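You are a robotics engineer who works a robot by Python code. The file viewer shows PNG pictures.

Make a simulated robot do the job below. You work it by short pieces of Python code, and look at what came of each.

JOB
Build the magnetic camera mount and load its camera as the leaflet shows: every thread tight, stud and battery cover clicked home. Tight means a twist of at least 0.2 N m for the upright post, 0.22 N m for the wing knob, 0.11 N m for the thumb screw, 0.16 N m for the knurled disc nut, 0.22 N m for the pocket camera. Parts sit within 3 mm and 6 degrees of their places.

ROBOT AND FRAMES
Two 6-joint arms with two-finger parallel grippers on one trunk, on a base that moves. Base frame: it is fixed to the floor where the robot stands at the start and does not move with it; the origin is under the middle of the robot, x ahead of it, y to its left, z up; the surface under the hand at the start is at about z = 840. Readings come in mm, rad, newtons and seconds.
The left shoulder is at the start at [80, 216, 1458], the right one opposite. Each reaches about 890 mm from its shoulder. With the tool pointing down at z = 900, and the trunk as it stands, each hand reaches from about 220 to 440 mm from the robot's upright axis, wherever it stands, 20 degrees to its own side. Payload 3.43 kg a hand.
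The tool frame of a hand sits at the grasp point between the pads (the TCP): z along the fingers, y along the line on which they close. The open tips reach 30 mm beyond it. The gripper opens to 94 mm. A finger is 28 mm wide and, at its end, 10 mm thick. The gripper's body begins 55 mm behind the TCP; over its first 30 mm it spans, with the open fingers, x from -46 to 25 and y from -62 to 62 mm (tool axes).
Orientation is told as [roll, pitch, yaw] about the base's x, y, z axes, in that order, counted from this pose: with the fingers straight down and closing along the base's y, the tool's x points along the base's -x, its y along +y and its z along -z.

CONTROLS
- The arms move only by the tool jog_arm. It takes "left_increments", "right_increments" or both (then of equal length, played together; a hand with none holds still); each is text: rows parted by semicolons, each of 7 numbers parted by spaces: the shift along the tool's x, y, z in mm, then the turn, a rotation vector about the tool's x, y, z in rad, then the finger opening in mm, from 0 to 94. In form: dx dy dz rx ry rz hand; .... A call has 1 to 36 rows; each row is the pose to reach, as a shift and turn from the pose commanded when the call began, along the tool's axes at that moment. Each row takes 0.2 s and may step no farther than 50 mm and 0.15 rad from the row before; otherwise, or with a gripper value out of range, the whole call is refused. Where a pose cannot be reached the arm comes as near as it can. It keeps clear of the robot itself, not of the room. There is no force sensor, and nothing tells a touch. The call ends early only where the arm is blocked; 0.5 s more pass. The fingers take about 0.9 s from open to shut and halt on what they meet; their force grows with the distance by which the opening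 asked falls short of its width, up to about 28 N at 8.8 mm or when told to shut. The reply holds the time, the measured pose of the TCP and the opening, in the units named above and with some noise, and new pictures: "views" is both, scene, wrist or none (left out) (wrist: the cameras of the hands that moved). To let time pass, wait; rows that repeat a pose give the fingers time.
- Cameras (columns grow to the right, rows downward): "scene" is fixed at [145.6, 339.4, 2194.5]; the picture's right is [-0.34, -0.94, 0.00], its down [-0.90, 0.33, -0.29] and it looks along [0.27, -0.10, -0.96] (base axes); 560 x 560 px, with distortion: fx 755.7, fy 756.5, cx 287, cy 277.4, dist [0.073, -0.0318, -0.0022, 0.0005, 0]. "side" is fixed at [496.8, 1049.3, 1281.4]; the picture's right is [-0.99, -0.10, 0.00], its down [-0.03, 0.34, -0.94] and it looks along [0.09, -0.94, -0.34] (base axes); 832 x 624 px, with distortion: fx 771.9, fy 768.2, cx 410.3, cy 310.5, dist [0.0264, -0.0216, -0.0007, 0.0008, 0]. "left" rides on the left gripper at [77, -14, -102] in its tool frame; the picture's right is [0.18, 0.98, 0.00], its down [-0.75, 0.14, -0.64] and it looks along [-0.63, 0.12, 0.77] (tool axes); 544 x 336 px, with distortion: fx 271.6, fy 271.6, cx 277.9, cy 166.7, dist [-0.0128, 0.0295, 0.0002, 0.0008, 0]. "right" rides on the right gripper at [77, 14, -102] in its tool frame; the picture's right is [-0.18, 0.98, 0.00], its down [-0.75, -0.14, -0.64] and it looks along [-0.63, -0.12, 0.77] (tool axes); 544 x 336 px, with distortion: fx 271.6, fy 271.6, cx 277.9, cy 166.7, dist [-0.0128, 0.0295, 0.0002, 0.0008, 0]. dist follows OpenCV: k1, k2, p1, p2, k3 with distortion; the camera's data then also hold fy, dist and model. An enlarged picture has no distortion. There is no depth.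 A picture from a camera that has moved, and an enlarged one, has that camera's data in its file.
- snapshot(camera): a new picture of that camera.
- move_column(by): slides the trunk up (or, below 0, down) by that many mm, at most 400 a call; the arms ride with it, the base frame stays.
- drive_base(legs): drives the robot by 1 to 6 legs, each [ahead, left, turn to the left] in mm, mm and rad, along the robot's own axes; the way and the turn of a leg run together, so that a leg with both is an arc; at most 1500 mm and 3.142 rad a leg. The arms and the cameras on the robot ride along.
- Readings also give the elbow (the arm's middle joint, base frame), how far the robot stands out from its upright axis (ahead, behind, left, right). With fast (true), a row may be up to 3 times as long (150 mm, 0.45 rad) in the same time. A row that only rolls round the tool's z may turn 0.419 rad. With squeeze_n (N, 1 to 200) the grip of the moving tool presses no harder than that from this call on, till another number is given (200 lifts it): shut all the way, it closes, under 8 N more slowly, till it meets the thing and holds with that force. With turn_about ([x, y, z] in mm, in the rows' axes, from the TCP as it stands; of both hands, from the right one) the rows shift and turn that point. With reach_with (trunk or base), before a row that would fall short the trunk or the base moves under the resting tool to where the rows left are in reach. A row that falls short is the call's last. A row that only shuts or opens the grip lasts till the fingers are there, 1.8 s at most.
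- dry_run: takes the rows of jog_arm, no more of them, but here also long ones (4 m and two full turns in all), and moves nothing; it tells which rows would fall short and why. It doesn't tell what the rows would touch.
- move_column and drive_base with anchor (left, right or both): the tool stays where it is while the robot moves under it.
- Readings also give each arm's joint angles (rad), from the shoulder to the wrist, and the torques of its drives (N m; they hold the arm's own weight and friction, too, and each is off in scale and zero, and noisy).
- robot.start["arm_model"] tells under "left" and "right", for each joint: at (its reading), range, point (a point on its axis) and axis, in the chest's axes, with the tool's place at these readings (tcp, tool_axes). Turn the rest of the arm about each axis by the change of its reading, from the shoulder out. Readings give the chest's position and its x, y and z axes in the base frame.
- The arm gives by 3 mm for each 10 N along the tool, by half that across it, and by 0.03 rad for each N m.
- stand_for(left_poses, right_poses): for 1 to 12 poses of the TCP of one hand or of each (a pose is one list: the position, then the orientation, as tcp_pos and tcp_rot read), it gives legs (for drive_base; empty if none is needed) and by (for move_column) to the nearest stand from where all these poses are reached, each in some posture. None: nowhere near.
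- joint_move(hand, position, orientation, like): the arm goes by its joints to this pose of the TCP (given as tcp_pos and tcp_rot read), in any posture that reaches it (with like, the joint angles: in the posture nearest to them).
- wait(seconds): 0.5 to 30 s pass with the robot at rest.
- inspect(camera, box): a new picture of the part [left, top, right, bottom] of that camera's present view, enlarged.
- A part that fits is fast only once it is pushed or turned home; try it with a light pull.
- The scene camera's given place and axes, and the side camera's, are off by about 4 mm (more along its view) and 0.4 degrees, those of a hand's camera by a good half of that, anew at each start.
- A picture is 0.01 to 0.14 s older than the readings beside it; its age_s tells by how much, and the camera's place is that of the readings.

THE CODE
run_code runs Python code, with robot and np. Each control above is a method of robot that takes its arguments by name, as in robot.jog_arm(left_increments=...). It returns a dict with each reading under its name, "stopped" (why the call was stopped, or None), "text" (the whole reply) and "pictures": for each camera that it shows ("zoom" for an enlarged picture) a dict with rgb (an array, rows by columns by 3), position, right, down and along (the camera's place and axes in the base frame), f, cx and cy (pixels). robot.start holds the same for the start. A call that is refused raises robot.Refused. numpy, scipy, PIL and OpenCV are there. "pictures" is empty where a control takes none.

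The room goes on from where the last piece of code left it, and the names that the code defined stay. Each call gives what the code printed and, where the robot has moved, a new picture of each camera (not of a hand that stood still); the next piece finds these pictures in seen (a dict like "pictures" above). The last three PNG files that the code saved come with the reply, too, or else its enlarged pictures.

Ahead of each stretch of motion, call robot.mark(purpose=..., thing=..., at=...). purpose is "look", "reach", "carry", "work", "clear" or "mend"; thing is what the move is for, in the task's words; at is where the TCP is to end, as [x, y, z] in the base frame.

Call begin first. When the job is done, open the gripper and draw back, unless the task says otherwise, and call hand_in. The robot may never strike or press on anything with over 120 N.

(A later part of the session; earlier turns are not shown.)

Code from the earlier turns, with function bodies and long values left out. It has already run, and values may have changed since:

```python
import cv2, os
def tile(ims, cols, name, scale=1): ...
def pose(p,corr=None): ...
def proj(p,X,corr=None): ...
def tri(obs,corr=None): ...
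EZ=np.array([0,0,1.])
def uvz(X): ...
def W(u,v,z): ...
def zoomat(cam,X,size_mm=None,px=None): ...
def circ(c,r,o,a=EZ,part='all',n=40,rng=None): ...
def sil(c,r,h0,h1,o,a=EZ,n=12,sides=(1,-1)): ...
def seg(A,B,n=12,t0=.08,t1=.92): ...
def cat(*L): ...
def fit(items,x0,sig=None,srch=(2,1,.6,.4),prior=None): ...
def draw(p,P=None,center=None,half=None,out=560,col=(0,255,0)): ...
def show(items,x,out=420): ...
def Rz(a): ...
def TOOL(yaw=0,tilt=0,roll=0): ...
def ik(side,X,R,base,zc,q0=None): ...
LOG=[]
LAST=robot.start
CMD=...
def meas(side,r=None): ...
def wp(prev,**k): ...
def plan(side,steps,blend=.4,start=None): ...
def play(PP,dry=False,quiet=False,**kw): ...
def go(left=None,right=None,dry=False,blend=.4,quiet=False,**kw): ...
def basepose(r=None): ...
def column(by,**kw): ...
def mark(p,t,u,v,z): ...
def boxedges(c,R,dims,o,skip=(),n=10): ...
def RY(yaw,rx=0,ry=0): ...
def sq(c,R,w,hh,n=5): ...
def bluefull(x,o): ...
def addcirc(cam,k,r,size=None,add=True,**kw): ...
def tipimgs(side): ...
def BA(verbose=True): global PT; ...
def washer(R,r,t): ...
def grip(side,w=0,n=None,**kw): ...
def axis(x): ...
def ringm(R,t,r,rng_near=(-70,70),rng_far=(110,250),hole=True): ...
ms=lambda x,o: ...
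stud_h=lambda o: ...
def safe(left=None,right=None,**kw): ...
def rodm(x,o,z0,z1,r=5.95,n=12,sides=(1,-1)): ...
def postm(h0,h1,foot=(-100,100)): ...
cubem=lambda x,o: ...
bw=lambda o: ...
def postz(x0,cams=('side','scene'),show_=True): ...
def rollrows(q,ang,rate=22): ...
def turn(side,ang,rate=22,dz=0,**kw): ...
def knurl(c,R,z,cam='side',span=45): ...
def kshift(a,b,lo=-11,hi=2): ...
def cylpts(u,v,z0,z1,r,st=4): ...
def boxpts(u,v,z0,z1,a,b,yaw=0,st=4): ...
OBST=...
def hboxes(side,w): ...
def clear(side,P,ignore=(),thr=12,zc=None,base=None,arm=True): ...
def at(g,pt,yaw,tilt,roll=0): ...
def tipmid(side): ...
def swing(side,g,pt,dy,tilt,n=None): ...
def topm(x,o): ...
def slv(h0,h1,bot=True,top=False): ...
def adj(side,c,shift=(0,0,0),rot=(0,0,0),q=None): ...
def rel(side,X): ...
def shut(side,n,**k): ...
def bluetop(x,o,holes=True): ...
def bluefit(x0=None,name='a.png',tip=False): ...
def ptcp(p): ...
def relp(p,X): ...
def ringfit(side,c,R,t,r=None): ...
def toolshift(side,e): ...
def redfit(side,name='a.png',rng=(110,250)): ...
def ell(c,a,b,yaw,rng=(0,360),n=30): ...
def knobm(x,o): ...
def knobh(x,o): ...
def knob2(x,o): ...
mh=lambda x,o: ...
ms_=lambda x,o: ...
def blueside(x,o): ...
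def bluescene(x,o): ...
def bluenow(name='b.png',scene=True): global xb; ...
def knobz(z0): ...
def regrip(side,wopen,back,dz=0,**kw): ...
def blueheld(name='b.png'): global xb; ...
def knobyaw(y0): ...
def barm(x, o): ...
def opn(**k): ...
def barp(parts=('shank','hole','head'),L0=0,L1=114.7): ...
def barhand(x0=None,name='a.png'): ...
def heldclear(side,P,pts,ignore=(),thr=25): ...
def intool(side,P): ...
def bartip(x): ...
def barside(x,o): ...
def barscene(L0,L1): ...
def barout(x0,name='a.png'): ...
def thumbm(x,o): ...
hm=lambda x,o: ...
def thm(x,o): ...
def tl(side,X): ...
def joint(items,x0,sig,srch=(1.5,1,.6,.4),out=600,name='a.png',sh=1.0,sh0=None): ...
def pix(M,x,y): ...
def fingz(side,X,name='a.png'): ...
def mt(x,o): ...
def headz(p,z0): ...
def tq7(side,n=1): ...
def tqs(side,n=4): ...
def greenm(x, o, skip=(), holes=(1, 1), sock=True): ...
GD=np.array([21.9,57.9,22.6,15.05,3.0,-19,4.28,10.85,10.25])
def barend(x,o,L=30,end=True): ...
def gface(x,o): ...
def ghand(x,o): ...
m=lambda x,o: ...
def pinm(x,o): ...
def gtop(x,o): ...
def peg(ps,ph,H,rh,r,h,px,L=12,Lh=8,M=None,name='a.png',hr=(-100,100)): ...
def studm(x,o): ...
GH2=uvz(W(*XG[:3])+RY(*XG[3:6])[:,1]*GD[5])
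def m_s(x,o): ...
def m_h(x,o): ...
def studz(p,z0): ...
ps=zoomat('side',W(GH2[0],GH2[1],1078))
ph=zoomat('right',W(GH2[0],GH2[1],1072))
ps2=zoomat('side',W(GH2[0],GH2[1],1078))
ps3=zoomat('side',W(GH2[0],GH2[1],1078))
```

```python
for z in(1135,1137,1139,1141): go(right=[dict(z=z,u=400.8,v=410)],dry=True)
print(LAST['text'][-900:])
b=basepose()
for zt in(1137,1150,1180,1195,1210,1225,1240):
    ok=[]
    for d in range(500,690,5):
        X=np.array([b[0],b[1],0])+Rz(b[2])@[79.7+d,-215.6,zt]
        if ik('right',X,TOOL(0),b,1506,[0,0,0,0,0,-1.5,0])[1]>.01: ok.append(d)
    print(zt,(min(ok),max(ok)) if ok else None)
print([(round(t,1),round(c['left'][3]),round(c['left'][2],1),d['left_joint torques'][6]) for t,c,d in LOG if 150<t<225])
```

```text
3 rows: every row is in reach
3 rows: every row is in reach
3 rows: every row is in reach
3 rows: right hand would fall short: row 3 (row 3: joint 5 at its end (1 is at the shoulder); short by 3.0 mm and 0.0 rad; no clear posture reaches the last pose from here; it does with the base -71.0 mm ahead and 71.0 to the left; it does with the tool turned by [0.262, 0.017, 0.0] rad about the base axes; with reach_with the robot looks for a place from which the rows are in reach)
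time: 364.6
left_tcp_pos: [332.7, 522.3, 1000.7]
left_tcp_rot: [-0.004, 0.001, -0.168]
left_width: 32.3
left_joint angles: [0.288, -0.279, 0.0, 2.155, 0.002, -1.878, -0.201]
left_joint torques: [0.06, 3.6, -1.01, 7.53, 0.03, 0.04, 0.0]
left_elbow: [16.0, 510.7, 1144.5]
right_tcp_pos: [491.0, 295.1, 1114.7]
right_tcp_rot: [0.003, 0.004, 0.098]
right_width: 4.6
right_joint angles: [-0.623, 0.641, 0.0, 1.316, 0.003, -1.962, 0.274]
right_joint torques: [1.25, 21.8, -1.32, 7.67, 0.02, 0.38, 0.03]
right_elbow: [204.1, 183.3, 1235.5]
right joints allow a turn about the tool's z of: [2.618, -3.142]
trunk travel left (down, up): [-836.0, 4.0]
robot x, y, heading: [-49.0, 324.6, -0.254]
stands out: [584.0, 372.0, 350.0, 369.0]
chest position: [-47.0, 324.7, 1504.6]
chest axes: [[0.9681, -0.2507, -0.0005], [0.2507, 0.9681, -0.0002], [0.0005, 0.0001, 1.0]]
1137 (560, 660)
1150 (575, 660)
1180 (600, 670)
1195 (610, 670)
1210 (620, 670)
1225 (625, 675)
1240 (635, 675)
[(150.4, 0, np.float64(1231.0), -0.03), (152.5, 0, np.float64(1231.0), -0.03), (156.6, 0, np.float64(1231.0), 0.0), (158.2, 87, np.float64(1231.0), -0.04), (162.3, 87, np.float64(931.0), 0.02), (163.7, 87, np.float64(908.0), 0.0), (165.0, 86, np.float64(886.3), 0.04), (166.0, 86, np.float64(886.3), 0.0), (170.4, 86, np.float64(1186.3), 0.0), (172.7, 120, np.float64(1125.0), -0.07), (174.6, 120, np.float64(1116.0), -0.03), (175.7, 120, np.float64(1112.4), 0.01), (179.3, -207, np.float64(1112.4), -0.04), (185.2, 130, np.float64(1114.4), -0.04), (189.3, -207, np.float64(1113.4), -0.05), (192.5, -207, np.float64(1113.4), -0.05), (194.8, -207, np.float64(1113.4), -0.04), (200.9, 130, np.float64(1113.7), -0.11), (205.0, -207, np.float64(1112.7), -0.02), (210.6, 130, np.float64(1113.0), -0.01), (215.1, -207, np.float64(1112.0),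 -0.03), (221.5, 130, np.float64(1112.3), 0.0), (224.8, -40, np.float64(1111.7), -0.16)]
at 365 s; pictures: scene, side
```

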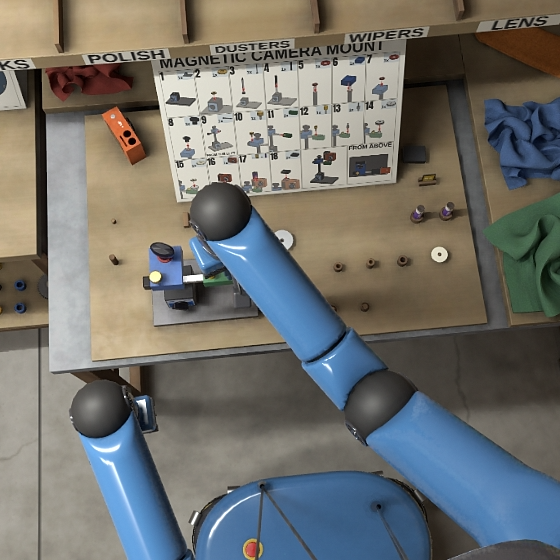

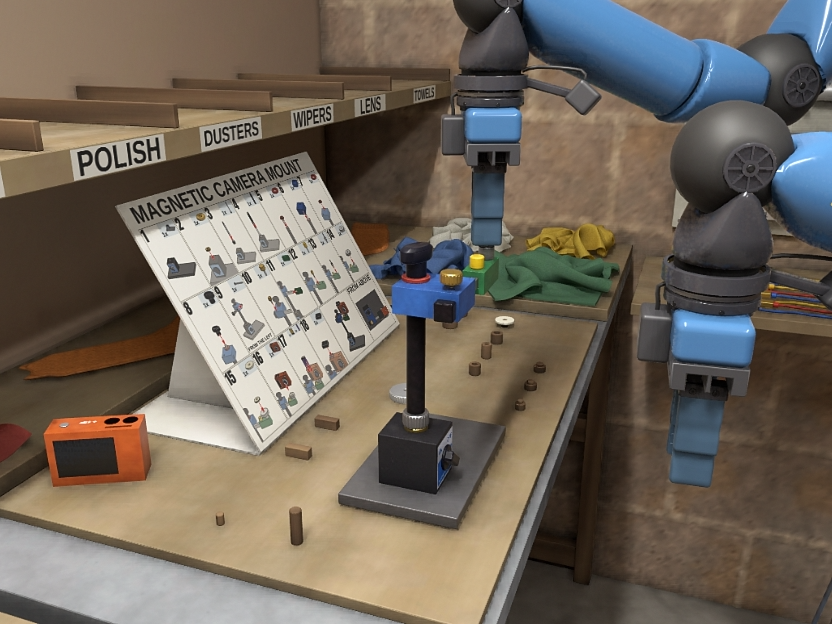

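```python
OBST['stud']=np.vstack([cylpts(400.2,408.9,1068,1081.8,8),cylpts(400.2,408.9,1082,1101.8,3,2)])
mark('clear','stud',430,420,1130)
play({'right':np.array([wp(CMD['right'],dz=-1,w=16)])},quiet=True)
st=[dict(du=3,dv=1,dz=10,sp=80),dict(du=27,dv=10,dz=5,sp=120),dict(u=470,v=385,z=1115,yaw=50,w=40,rs=42),dict(u=519.8,v=322.5,z=1045,yaw=110,w=56,rs=42)]
P=plan('right',st); clear('right',P,thr=25)
mark('reach','knurled disc nut',519.3,321.7,884)
safe(right=st)
column(-128)
def discm(x,o):
    c=W(*x[:3]); return cat(circ(c,x[3],o,n=16),circ(c,x[4],o,n=16,part='far'),circ(c-EZ*x[5],x[4],o,rng=(-60,60),n=14))
tile([zoomat('side',W(519.3,321.7,860))['rgb'],zoomat('right',W(519.3,321.7,860),60)['rgb']],2,'b.png')
```

```text
clearance right {'green': (22.7, 'f+', 0.0), 'pin': (12.3, 'f+', 0.0), 'stud': (4.2, 'f-', 0.0)}
t=369.0 right at [ 519.36  321.59 1044.2   110.29   -0.06    0.23   59.7 ] err [-0.44 -0.91 -0.8   0.29 -0.06  0.23] zc 1504.7 j6,7 [-1.545, -1.529] tq [1.11, 22.19, -1.22, 6.85, 0.1, 0.24, 0.11]
t=371.1 left at [191.99 587.78 873.1    4.92   0.06  -0.23  32.3 ] err [ 1.29 -1.41  1.1  -0.28  0.06 -0.23] zc 1378.4 j6,7 [-1.873, -0.202] tq [0.01, 3.22, -0.84, 7.74, 0.02, 0.02, -0.02]
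t=371.1 right at [518.6  322.53 916.6  110.12   0.06   0.23  56.4 ] err [-1.2   0.03 -0.4   0.12  0.06  0.23] zc 1378.4 j6,7 [-1.539, -1.529] tq [0.97, 21.99, -1.3, 6.74, 0.04, 0.32, 0.05]
chest moved -126.29999999999995
at 371 s; pictures: scene, right, left, side, b.png
```

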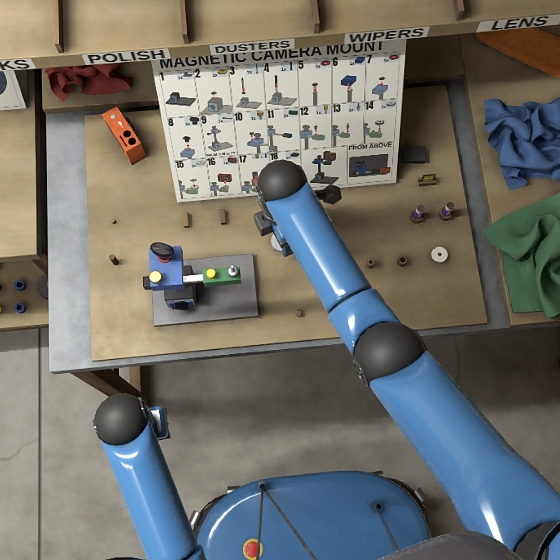

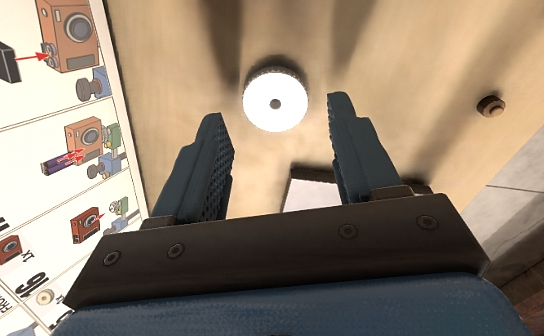

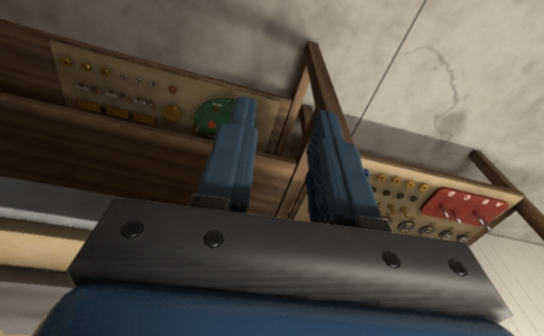

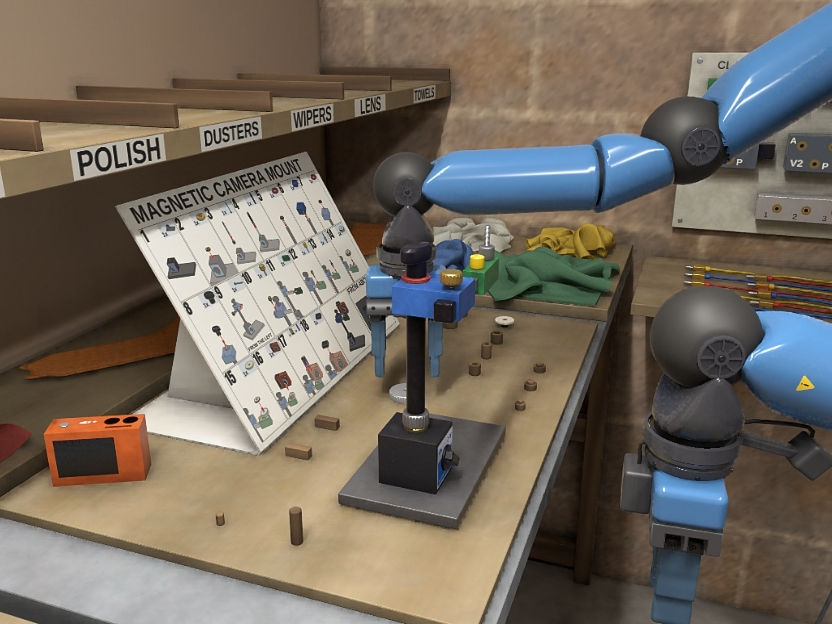

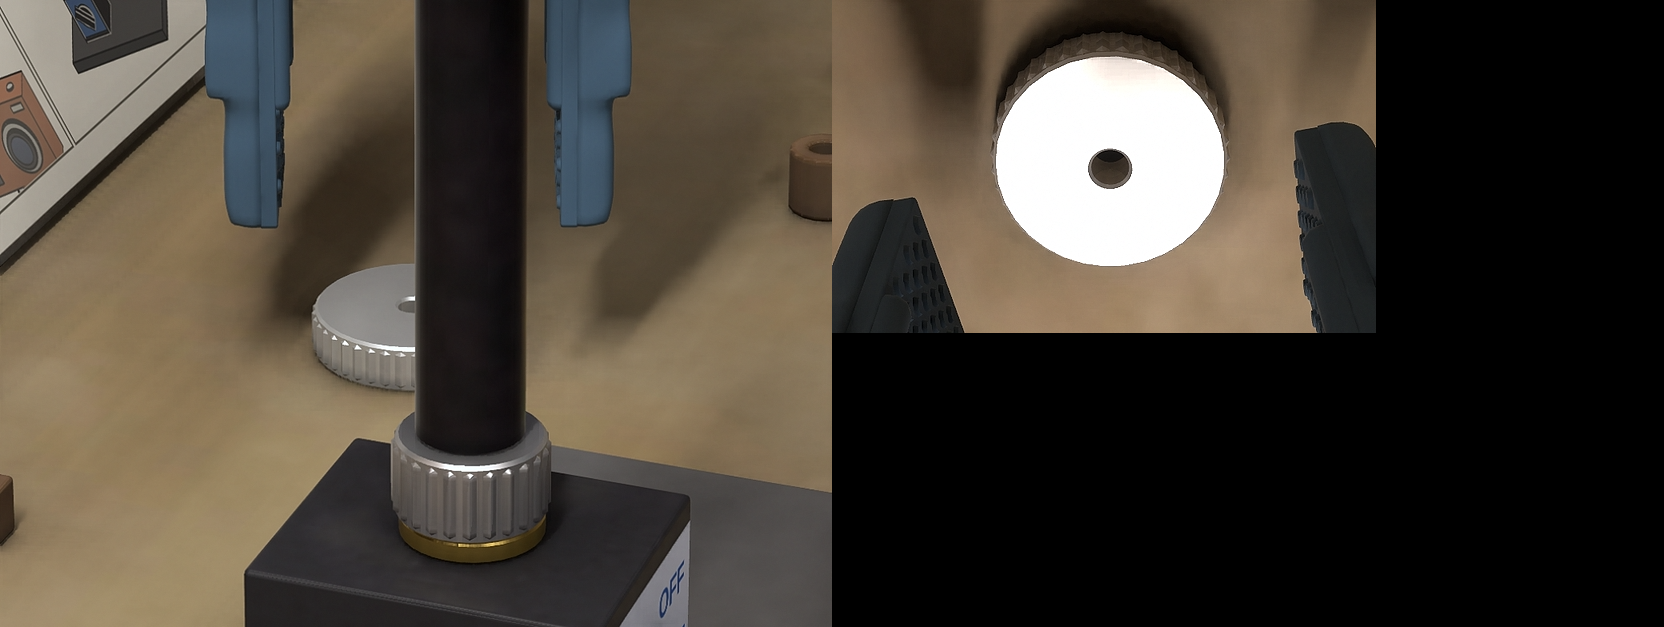

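```python
def d_s(x,o):
    c=W(*x[:3]); return cat(circ(c,x[3],o,n=14,rng=(-175,-5)),sil(c,x[5],-7,-2,o,n=4,sides=(-1,)),circ(c-EZ*x[6],x[5]-.7,o,rng=(-70,-5),n=8),circ(c,x[4],o,n=6,rng=(-160,-20)))
def d_h(x,o):
    c=W(*x[:3]); return cat(circ(c,x[3],o,n=30),circ(c,x[4],o,n=16))
it=[(zoomat('side',W(519.3,321.7,860)),d_s),(zoomat('right',W(519.3,321.7,860),60),d_h)]
x=joint(it,[519.3,321.7,862,20,3.8,21,9.3],[.3,.3,.3,.5,.5,.5,.5],srch=(2,1.5,1,.6,.4)); e=tl('right',x); print(e,uvz(ptcp(it[1][0])[0]),CMD['right'])
def stm(x,o):
    a=axis(x[3:5]); c=W(*x[:3]); return cat(sil(c,7.96,-8,-2.5,o,a,n=5),sil(c,2.85,5,17,o,a,n=6),circ(c+a*20,2.4,o,a,n=8,part='far'))
def stm2(x,o):
    a=axis(x[3:5]); c=W(*x[:3]); return cat(circ(c-a*1,7.96,o,a,n=16,rng=(60,300)),circ(c-a*13,7.96,o,a,n=10,rng=(-70,70)),circ(c+a*19,2.9,o,a,n=8,part='far'))
it2=[(zoomat('side',W(400,409,1085)),stm),(zoomat('scene',W(400,409,1085)),stm2)]
ST=fit(it2,[400.2,408.9,1081.8,0,0],[1,1,.5,.5,.5],srch=(1,.6,.4)); print(ST,fit.rms); tile(show(it2,ST,500),2,'b.png')
```

```text
fit [519.62 321.74 862.11  20.32   3.92  21.49   9.46] shift {'right': array([-1.2, -0.7, -0.3])} rms 0.06 (75, 78)
[ 0.04 -1.27 55.12] [517.38 320.78 916.93] [519.8 322.5 917.  110.    0.    0.   56. ]
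[ 400.51  408.39 1081.77    0.44   -0.27] 0.19412119874726652
at 371 s; pictures: a.png, b.png
```

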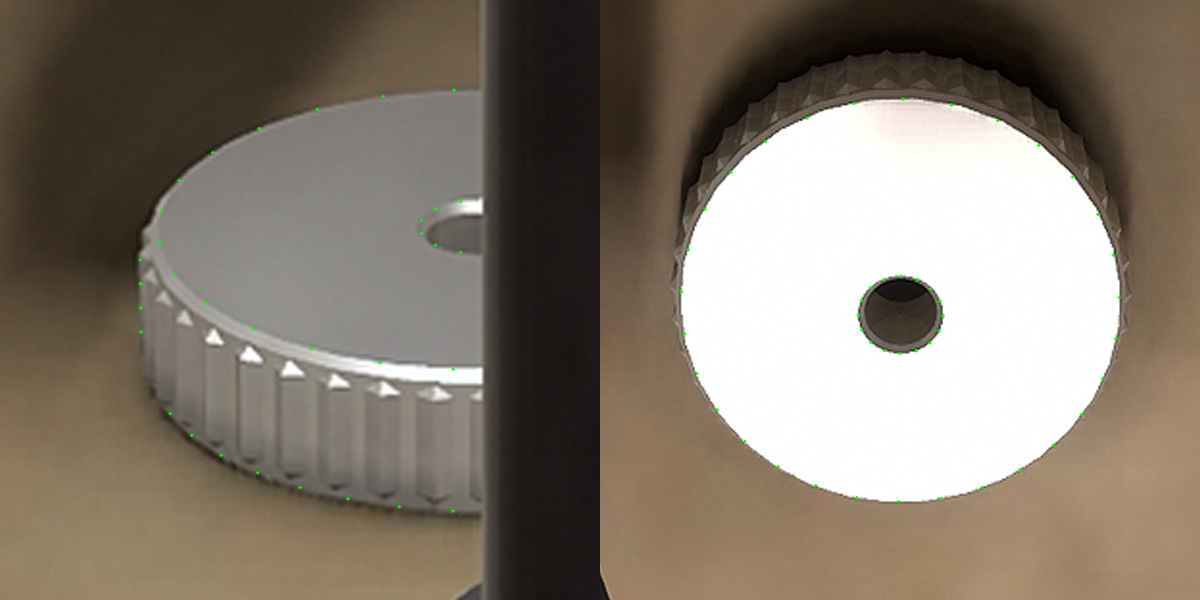

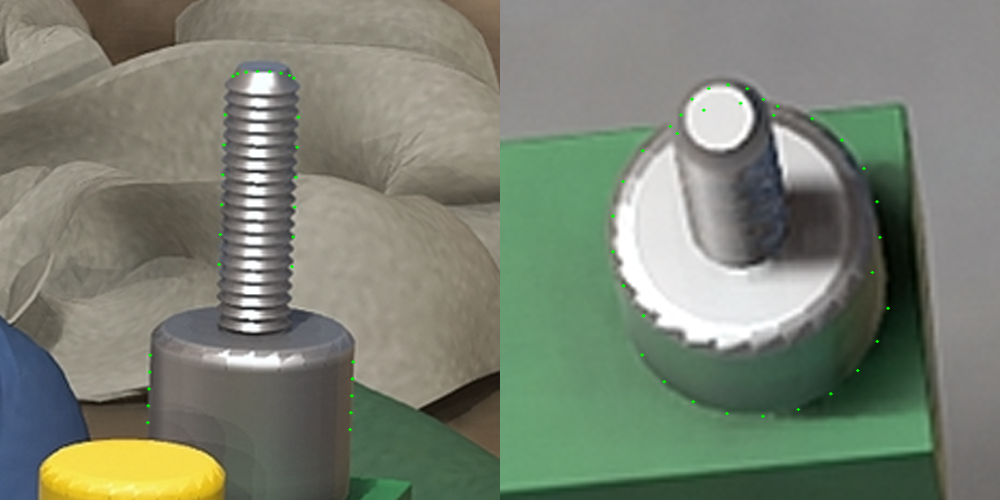

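```python
def tipm(x,o): return circ(W(*x[:3]),x[3],o,n=14)
a_=tri([(it2[0][0],*proj(it2[0][0],W(400.5,408.6,1102.7))),(it2[1][0],*proj(it2[1][0],W(400.5,408.9,1102.7)))])
it3=[(it2[0][0],tipm),(it2[1][0],tipm)]
TIP=fit(it3,[400.5,409,1102.6,1.9],[1,1,1,.3],srch=(1,.6,.4,.3)); print(TIP,fit.rms); ims=[draw(p,m(TIP,pose(p)[0])[0],W(*TIP[:3]),40,400) for p,m in it3]
def shm(x,o): return circ(W(*x[:3]),x[3],o,n=20,rng=(-130,130))
it3=[(it2[0][0],shm),(it2[1][0],shm)]
SH=fit(it3,[400.5,408.9,1081.9,6.6],[1,1,1,.3],srch=(1,.6,.4,.3)); print(SH,fit.rms); tile(ims+show(it3,SH,400),4,'b.png')
sft=toolshift('right',e-[0,0,22])
safe(right=[dict(du=sft['du'],dv=sft['dv'],dz=-14,sp=90,w=54),dict(dz=sft['dz']+14,w=51,sp=60)])
shut('right',16)
it=[(zoomat('right',W(519.3,321.7,860),60),lambda x,o:cat(circ(W(*x[:3]),20.32,o,n=16,rng=(-50,50)),circ(W(*x[:3]),20.32,o,n=10,rng=(150,210)),circ(W(*x[:3]),3.92,o,n=16)))]
x=joint(it,[519.6,321.7,862.1],[.01,.01,.01],srch=(2,1.5,1,.6,.4),sh=2); print(tl('right',x))
```

```text
[ 400.69  408.54 1102.73    1.94] 0.06301524472885002
[ 400.27  409.1  1081.95    7.  ] 0.12182643774213067
t=372.5 right at [519.8  321.5  882.8  110.12   0.06   0.23  51.5 ] err [-1.21 -1.4  -1.08  0.12  0.06  0.23] zc 1377.0 j6,7 [-1.368, -1.531] tq [0.82, 21.93, -1.2, 6.97, 0.04, 0.14, 0.05]
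t=374.1 right at [519.19 321.86 883.   110.18  -0.     0.4   42.2 ] err [-1.82 -1.04 -0.88  0.18 -0.    0.4 ] zc 1377.0 j6,7 [-1.37, -1.529] tq [0.92, 22.34, -1.25, 6.65, 0.06, 0.37, 0.06]
fit [519.6 321.7 862.1] shift {'right': array([-0.28, -0.32, -1.04])} rms 0.04 (42, 42)
[-0.44 -0.02 22.08]
at 374 s; pictures: scene, right, side, b.png, a.png
```

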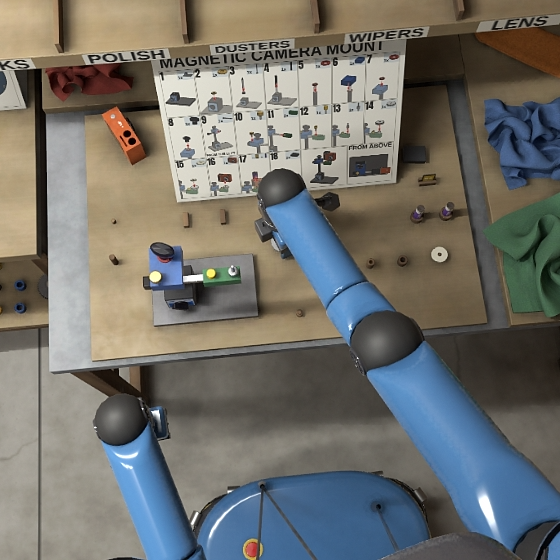

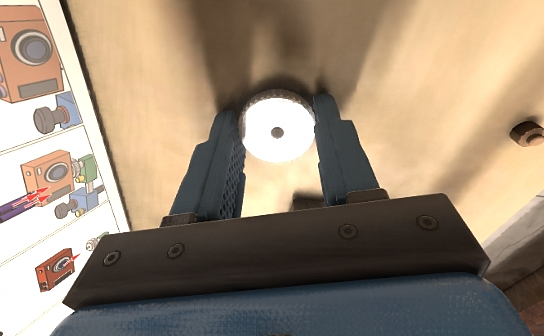

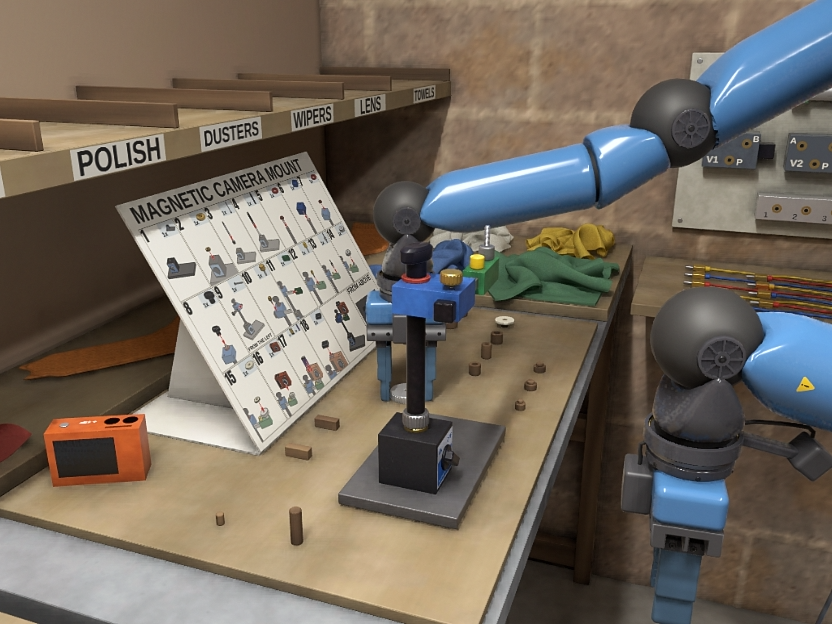

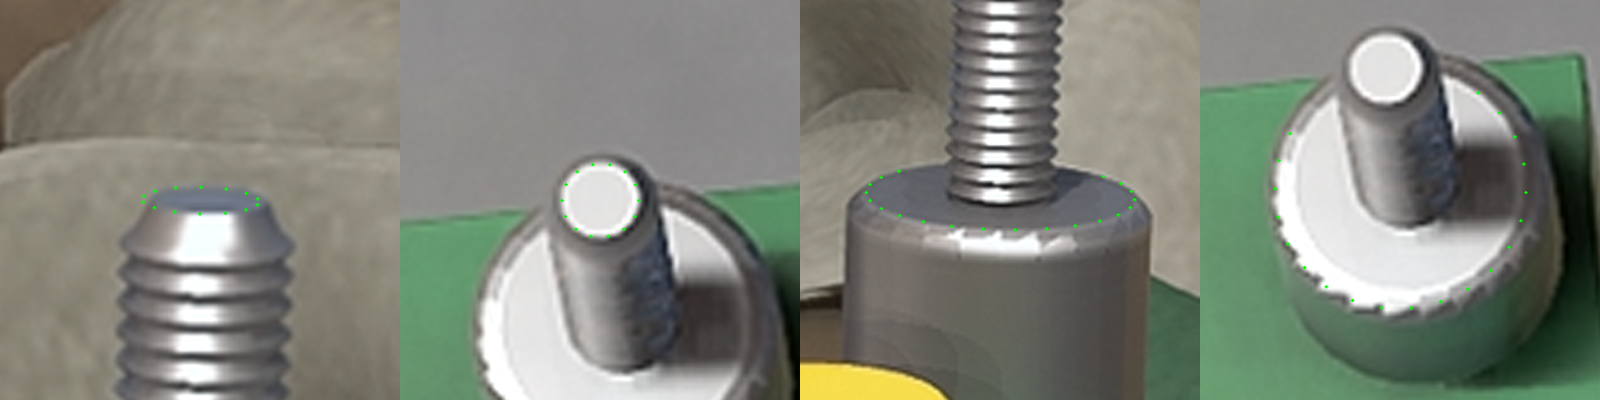

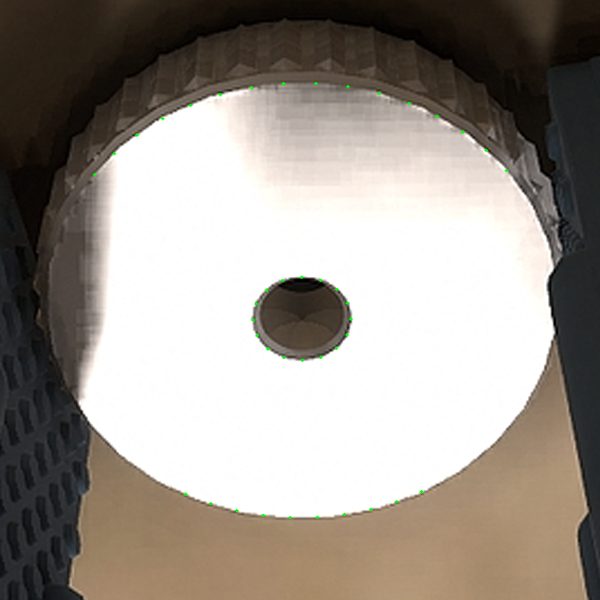

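```python
del OBST['disc']
OBST['stud']=np.vstack([cylpts(400.3,409,1068,1082,8),cylpts(400.5,408.7,1082,1102.7,3,2)])
mark('carry','knurled disc nut',400.6,408.7,1118)
column(130)
st=[dict(u=480,v=362,z=1110,yaw=160,rs=42),dict(u=440,v=395,z=1139,yaw=187,rs=42),dict(u=402,v=409.8,z=1138.5,yaw=202,rs=42,sp=100),dict(t=.3)]
P=plan('right',st); P[:,6]=43; clear('right',P,thr=25); heldclear('right',P,cylpts(0,0,22,32,21.5,3))
go(right=st,dry=True)
```

```text
t=376.3 left at [ 190.74  589.01 1000.8     4.92    0.06   -0.23   32.3 ] err [ 0.04 -0.18 -1.2  -0.28  0.06 -0.23] zc 1506.4 j6,7 [-1.876, -0.202] tq [-0.36, 3.99, -0.69, 8.12, 0.06, -0.1, 0.05]
t=376.3 right at [ 518.88  321.05 1011.9   110.12    0.06    0.29   42.2 ] err [-2.12 -1.84 -1.98  0.12  0.06  0.29] zc 1506.4 j6,7 [-1.379, -1.531] tq [0.97, 22.4, -1.21, 6.88, 0.04, 0.15, 0.06]
chest moved 129.4000000000001
clearance right {'stud': (10.0, 'f-', 10.5)}
held {'stud': (3.8, np.float64(13.0))}
15 rows: every row is in reach
at 376 s; pictures: scene, right, left, side
```

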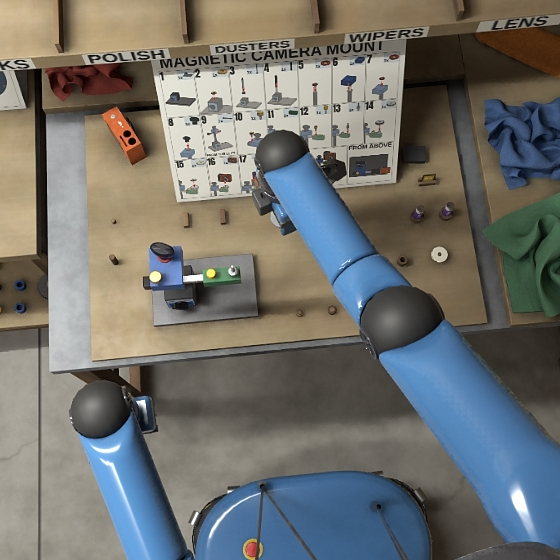

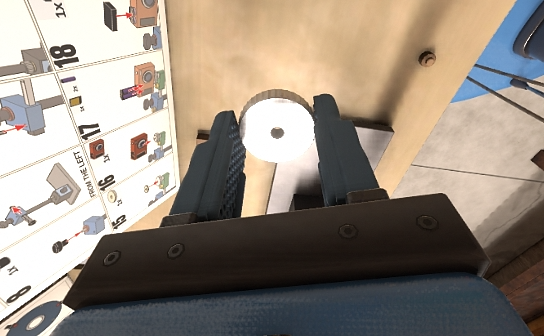

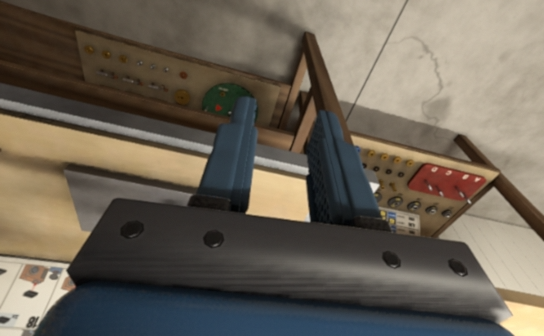

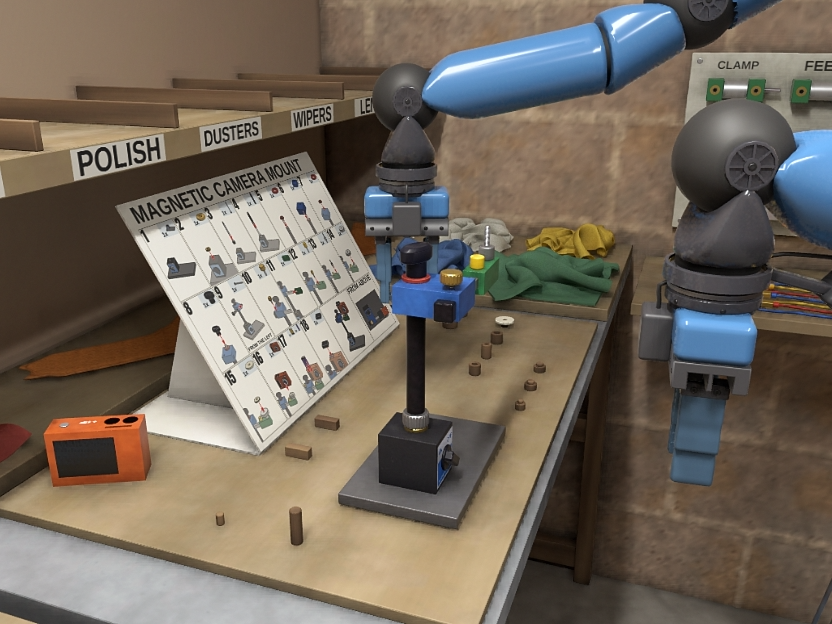

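```python
st=[dict(u=480,v=362,z=1112,yaw=160,rs=42),dict(u=442,v=395,z=1142,yaw=187,rs=42),dict(u=402.6,v=410.3,z=1139.3,yaw=202,rs=42,sp=100),dict(t=.3)]
safe(right=st)
ps=zoomat('side',W(400.6,408.7,1100)); ph=zoomat('right',W(400.6,412,1095),110)
tile([ps['rgb'],cv2.resize(ph['rgb'],None,fx=1.7,fy=1.7,interpolation=cv2.INTER_CUBIC)],2,'a.png')
```

```text
t=379.8 right at [ 403.33  408.42 1137.8   201.75    0.23    0.23   42.2 ] err [ 0.73 -1.88 -1.5  -0.25  0.23  0.23] zc 1506.4 j6,7 [-2.012, -2.899] tq [1.1, 19.86, -1.28, 6.98, 0.04, 0.28, 0.07]
at 380 s; pictures: scene, right, side, a.png
```

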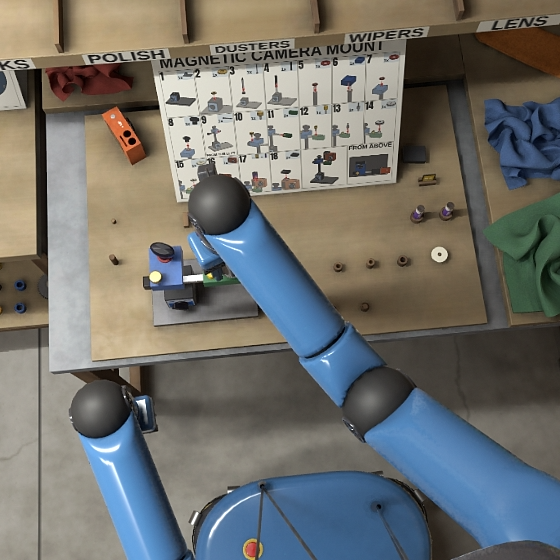

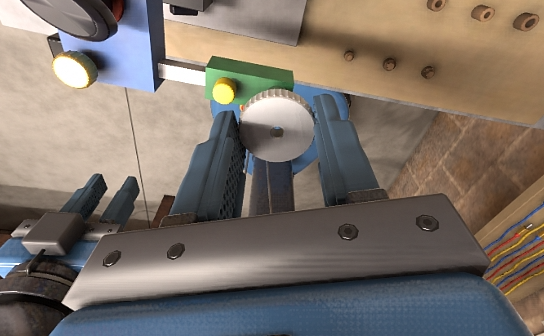

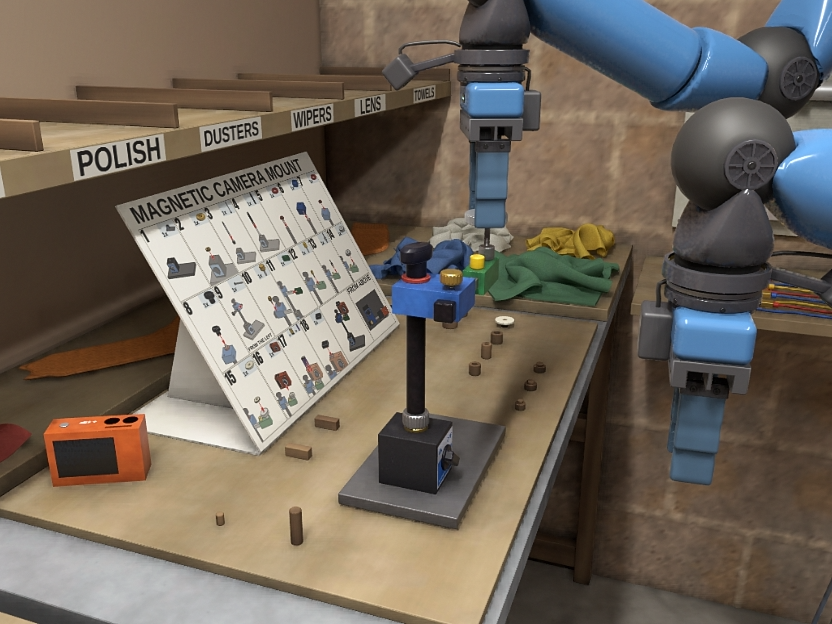

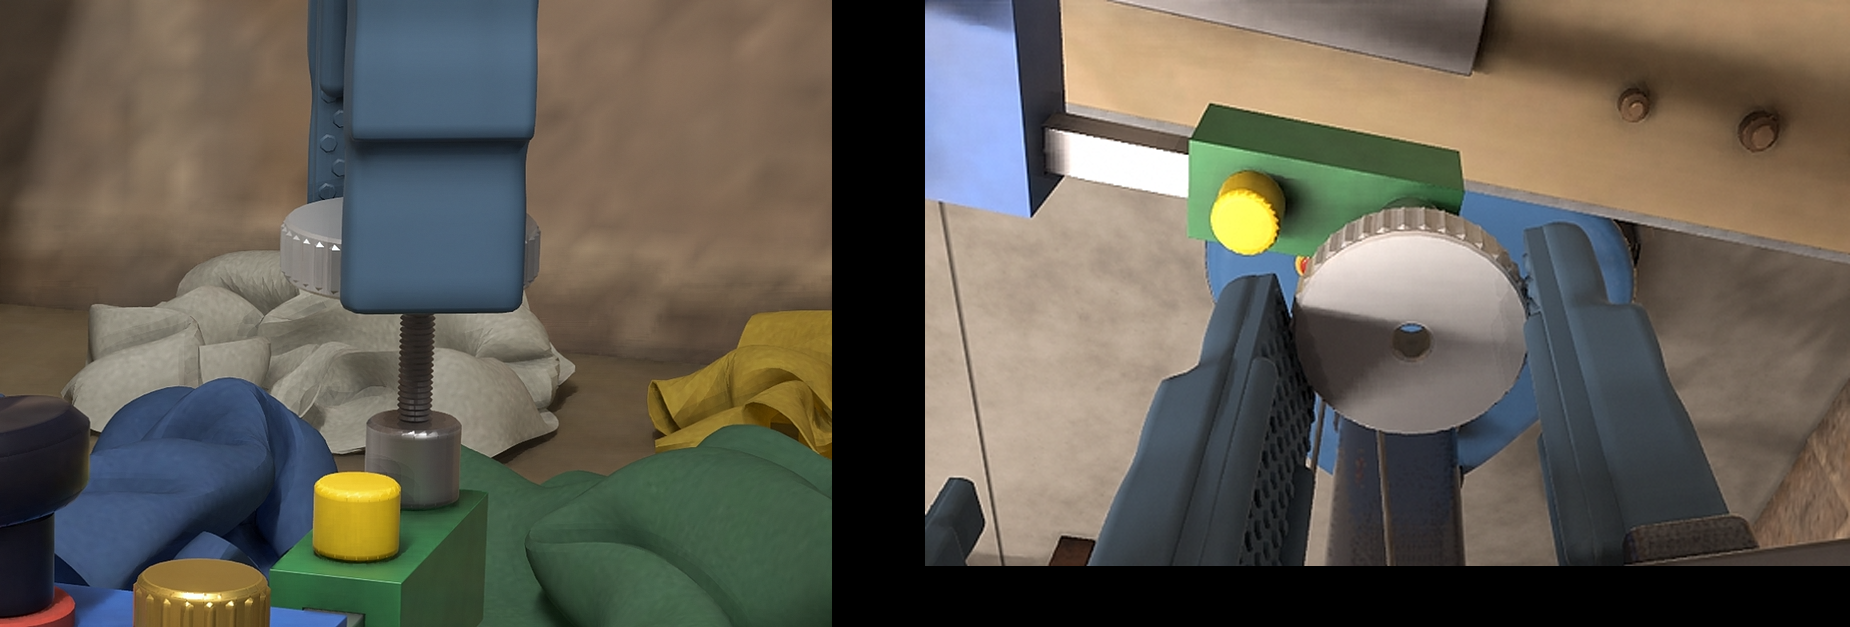

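```python
def gref_s(g,o):
    R=RY(g[3]); c=W(*g[:3]); a=R[:,0]; l=R[:,1]; z=R[:,2]; w=GD[0]/2; f=c+l*GD[1]/2; b=c-l*GD[1]/2
    return cat(seg(f+a*w,f-a*w),seg(b-a*w,f-a*w,14),seg(f-a*w,f-a*w-z*8,5),seg(b-a*w,b-a*w-z*15,6),seg(f+a*w,f+a*w-z*7,4),sil(c+l*GD[3],6.9,2,10,o,n=5))
def gref_h(g,o,sg=1):
    R=RY(g[3]); c=W(*g[:3]); a=R[:,0]*sg; l=R[:,1]; z=R[:,2]; w=GD[0]/2; f=c+l*GD[1]/2; b=c-l*GD[1]/2
    return cat(seg(f+a*w,f-a*w),seg(b+a*w,f+a*w,14),seg(b+a*w-z*GD[2],f+a*w-z*GD[2],14),seg(f+a*w,f+a*w-z*GD[2],6),seg(b+a*w,b+a*w-z*GD[2],6),seg(b+a*w,b+a*(w-5),3),seg(f-a*w,f-a*w-l*7,3))
def m_s(x,o):
    c=W(*x[:3]); return cat(sil(c,21.45,-7,-2,o,n=5),circ(c,20.5,o,n=6,rng=(-140,-100)),circ(c-EZ*9.5,20.8,o,n=6,rng=(-75,-35)),gref_s(x[3:7],o))
def m_h(x,o):
    c=W(*x[:3]); return cat(circ(c,20.32,o,n=16,rng=(-50,50)),circ(c,20.32,o,n=10,rng=(150,210)),circ(c,3.92,o,n=16),gref_h(x[3:7],o))
ps=zoomat('side',W(400.6,412,1090))
x=joint([(ps,m_s),(ph,m_h)],[401.6,409.3,1115.5,400.4,427.9,1067.7,-.5],[2,2,1.5,.5,.2,.2,.3],srch=(2,1.5,1,.6,.4),out=800,sh=1.5)
print('disc-tip',x[:3]-TIP[:3],'in tool',tl('right',x))
```

```text
fit [ 402.04  408.93 1115.78  400.31  427.87 1067.69    0.22] shift {'right': array([-0.28, -1.07,  0.86])} rms 0.22 (170, 173)
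disc-tip [ 1.35  0.39 13.04] in tool [ 0.19 -0.22 21.57]
at 380 s; pictures: a.png
```

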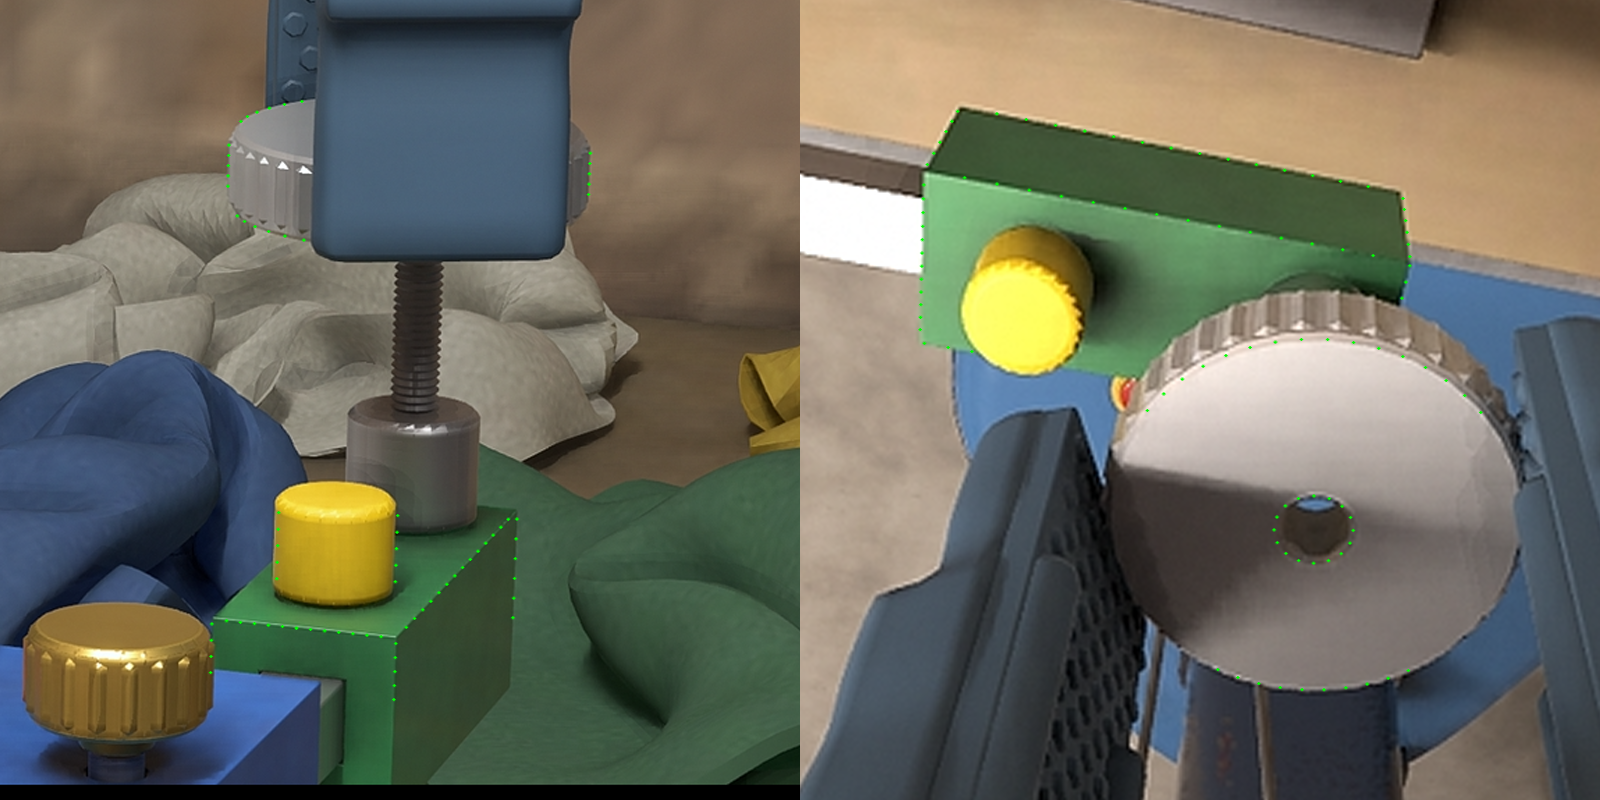

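```python
safe(right=[dict(du=-1.45,dv=-.2,dz=-1.2,t=.3),dict(dz=-7,sp=20),dict(t=.2)])
def discz(z0,c=(400.5,408.8),show_=True):
    p=zoomat('side',W(400.6,412,1090))
    m=lambda x,o: cat(circ(W(x[1],c[1],x[0]),20.5,o,n=8,rng=(-140,-100)),circ(W(x[1],c[1],x[0]-9.5),20.8,o,n=8,rng=(-75,-40)),sil(W(x[1],c[1],x[0]),21.45,-7,-2,o,n=5))
    x=fit([(p,m)],[z0,c[0]],[2,1],srch=(2,1,.6,.4)); print('disc top',x,round(fit.rms,2)); return x[0],draw(p,m(x,pose(p)[0])[0],W(*c,1088),190,600)
a=discz(meas('right')[2]-22); tile([a[1]],1,'a.png')
```

```text
t=381.3 right at [ 400.95  408.84 1131.2   201.75    0.17    0.06   42.2 ] err [-0.2  -1.26  0.1  -0.25  0.17  0.06] zc 1506.4 j6,7 [-1.998, -2.899] tq [0.92, 20.02, -1.23, 6.94, 0.04, 0.21, 0.06]
disc top [1108.92  400.24] 0.11
at 381 s; pictures: scene, right, side, a.png
```

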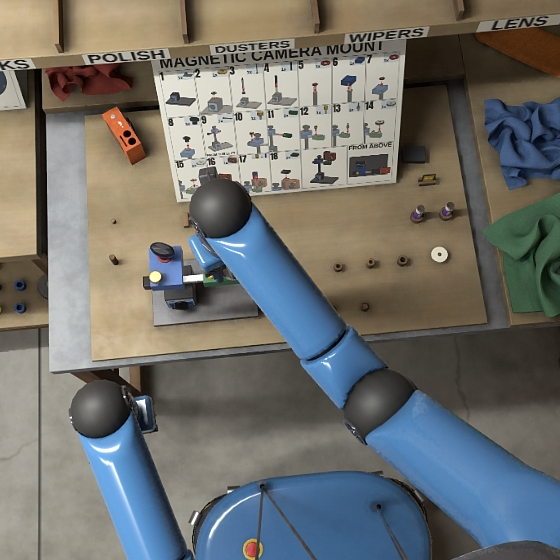

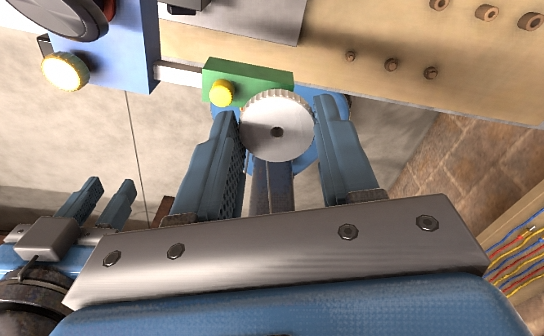

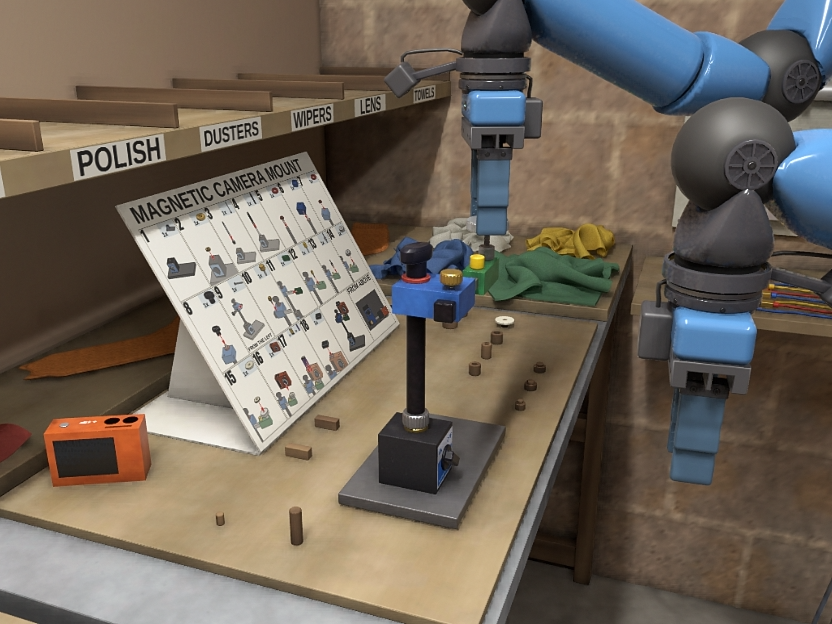

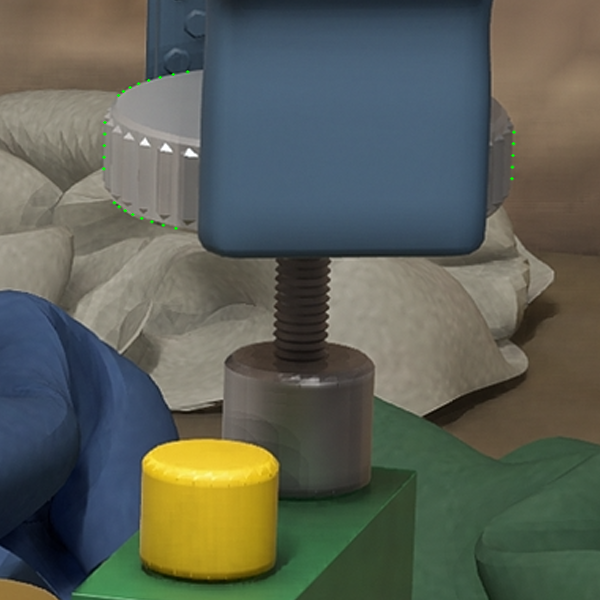

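```python
mark('work','knurled disc nut',400.6,408.8,1114)
r=turn('right',-333,dz=-1.2)
p=zoomat('side',W(400.6,412,1090)); tile([draw(p,None,W(400.5,408.8,1092),190,700)],1,'a.png')
```

```text
t=385.3 right at [ 399.83  408.76 1128.7  -130.87    0.29   -0.34   42.2 ] err [-1.32 -1.34 -1.2   0.13  0.29 -0.34] zc 1506.4 j6,7 [-1.995, 2.909] tq [0.62, 20.01, -1.28, 6.78, -0.03, 0.33, 0.06]
at 385 s; pictures: scene, right, side, a.png
```

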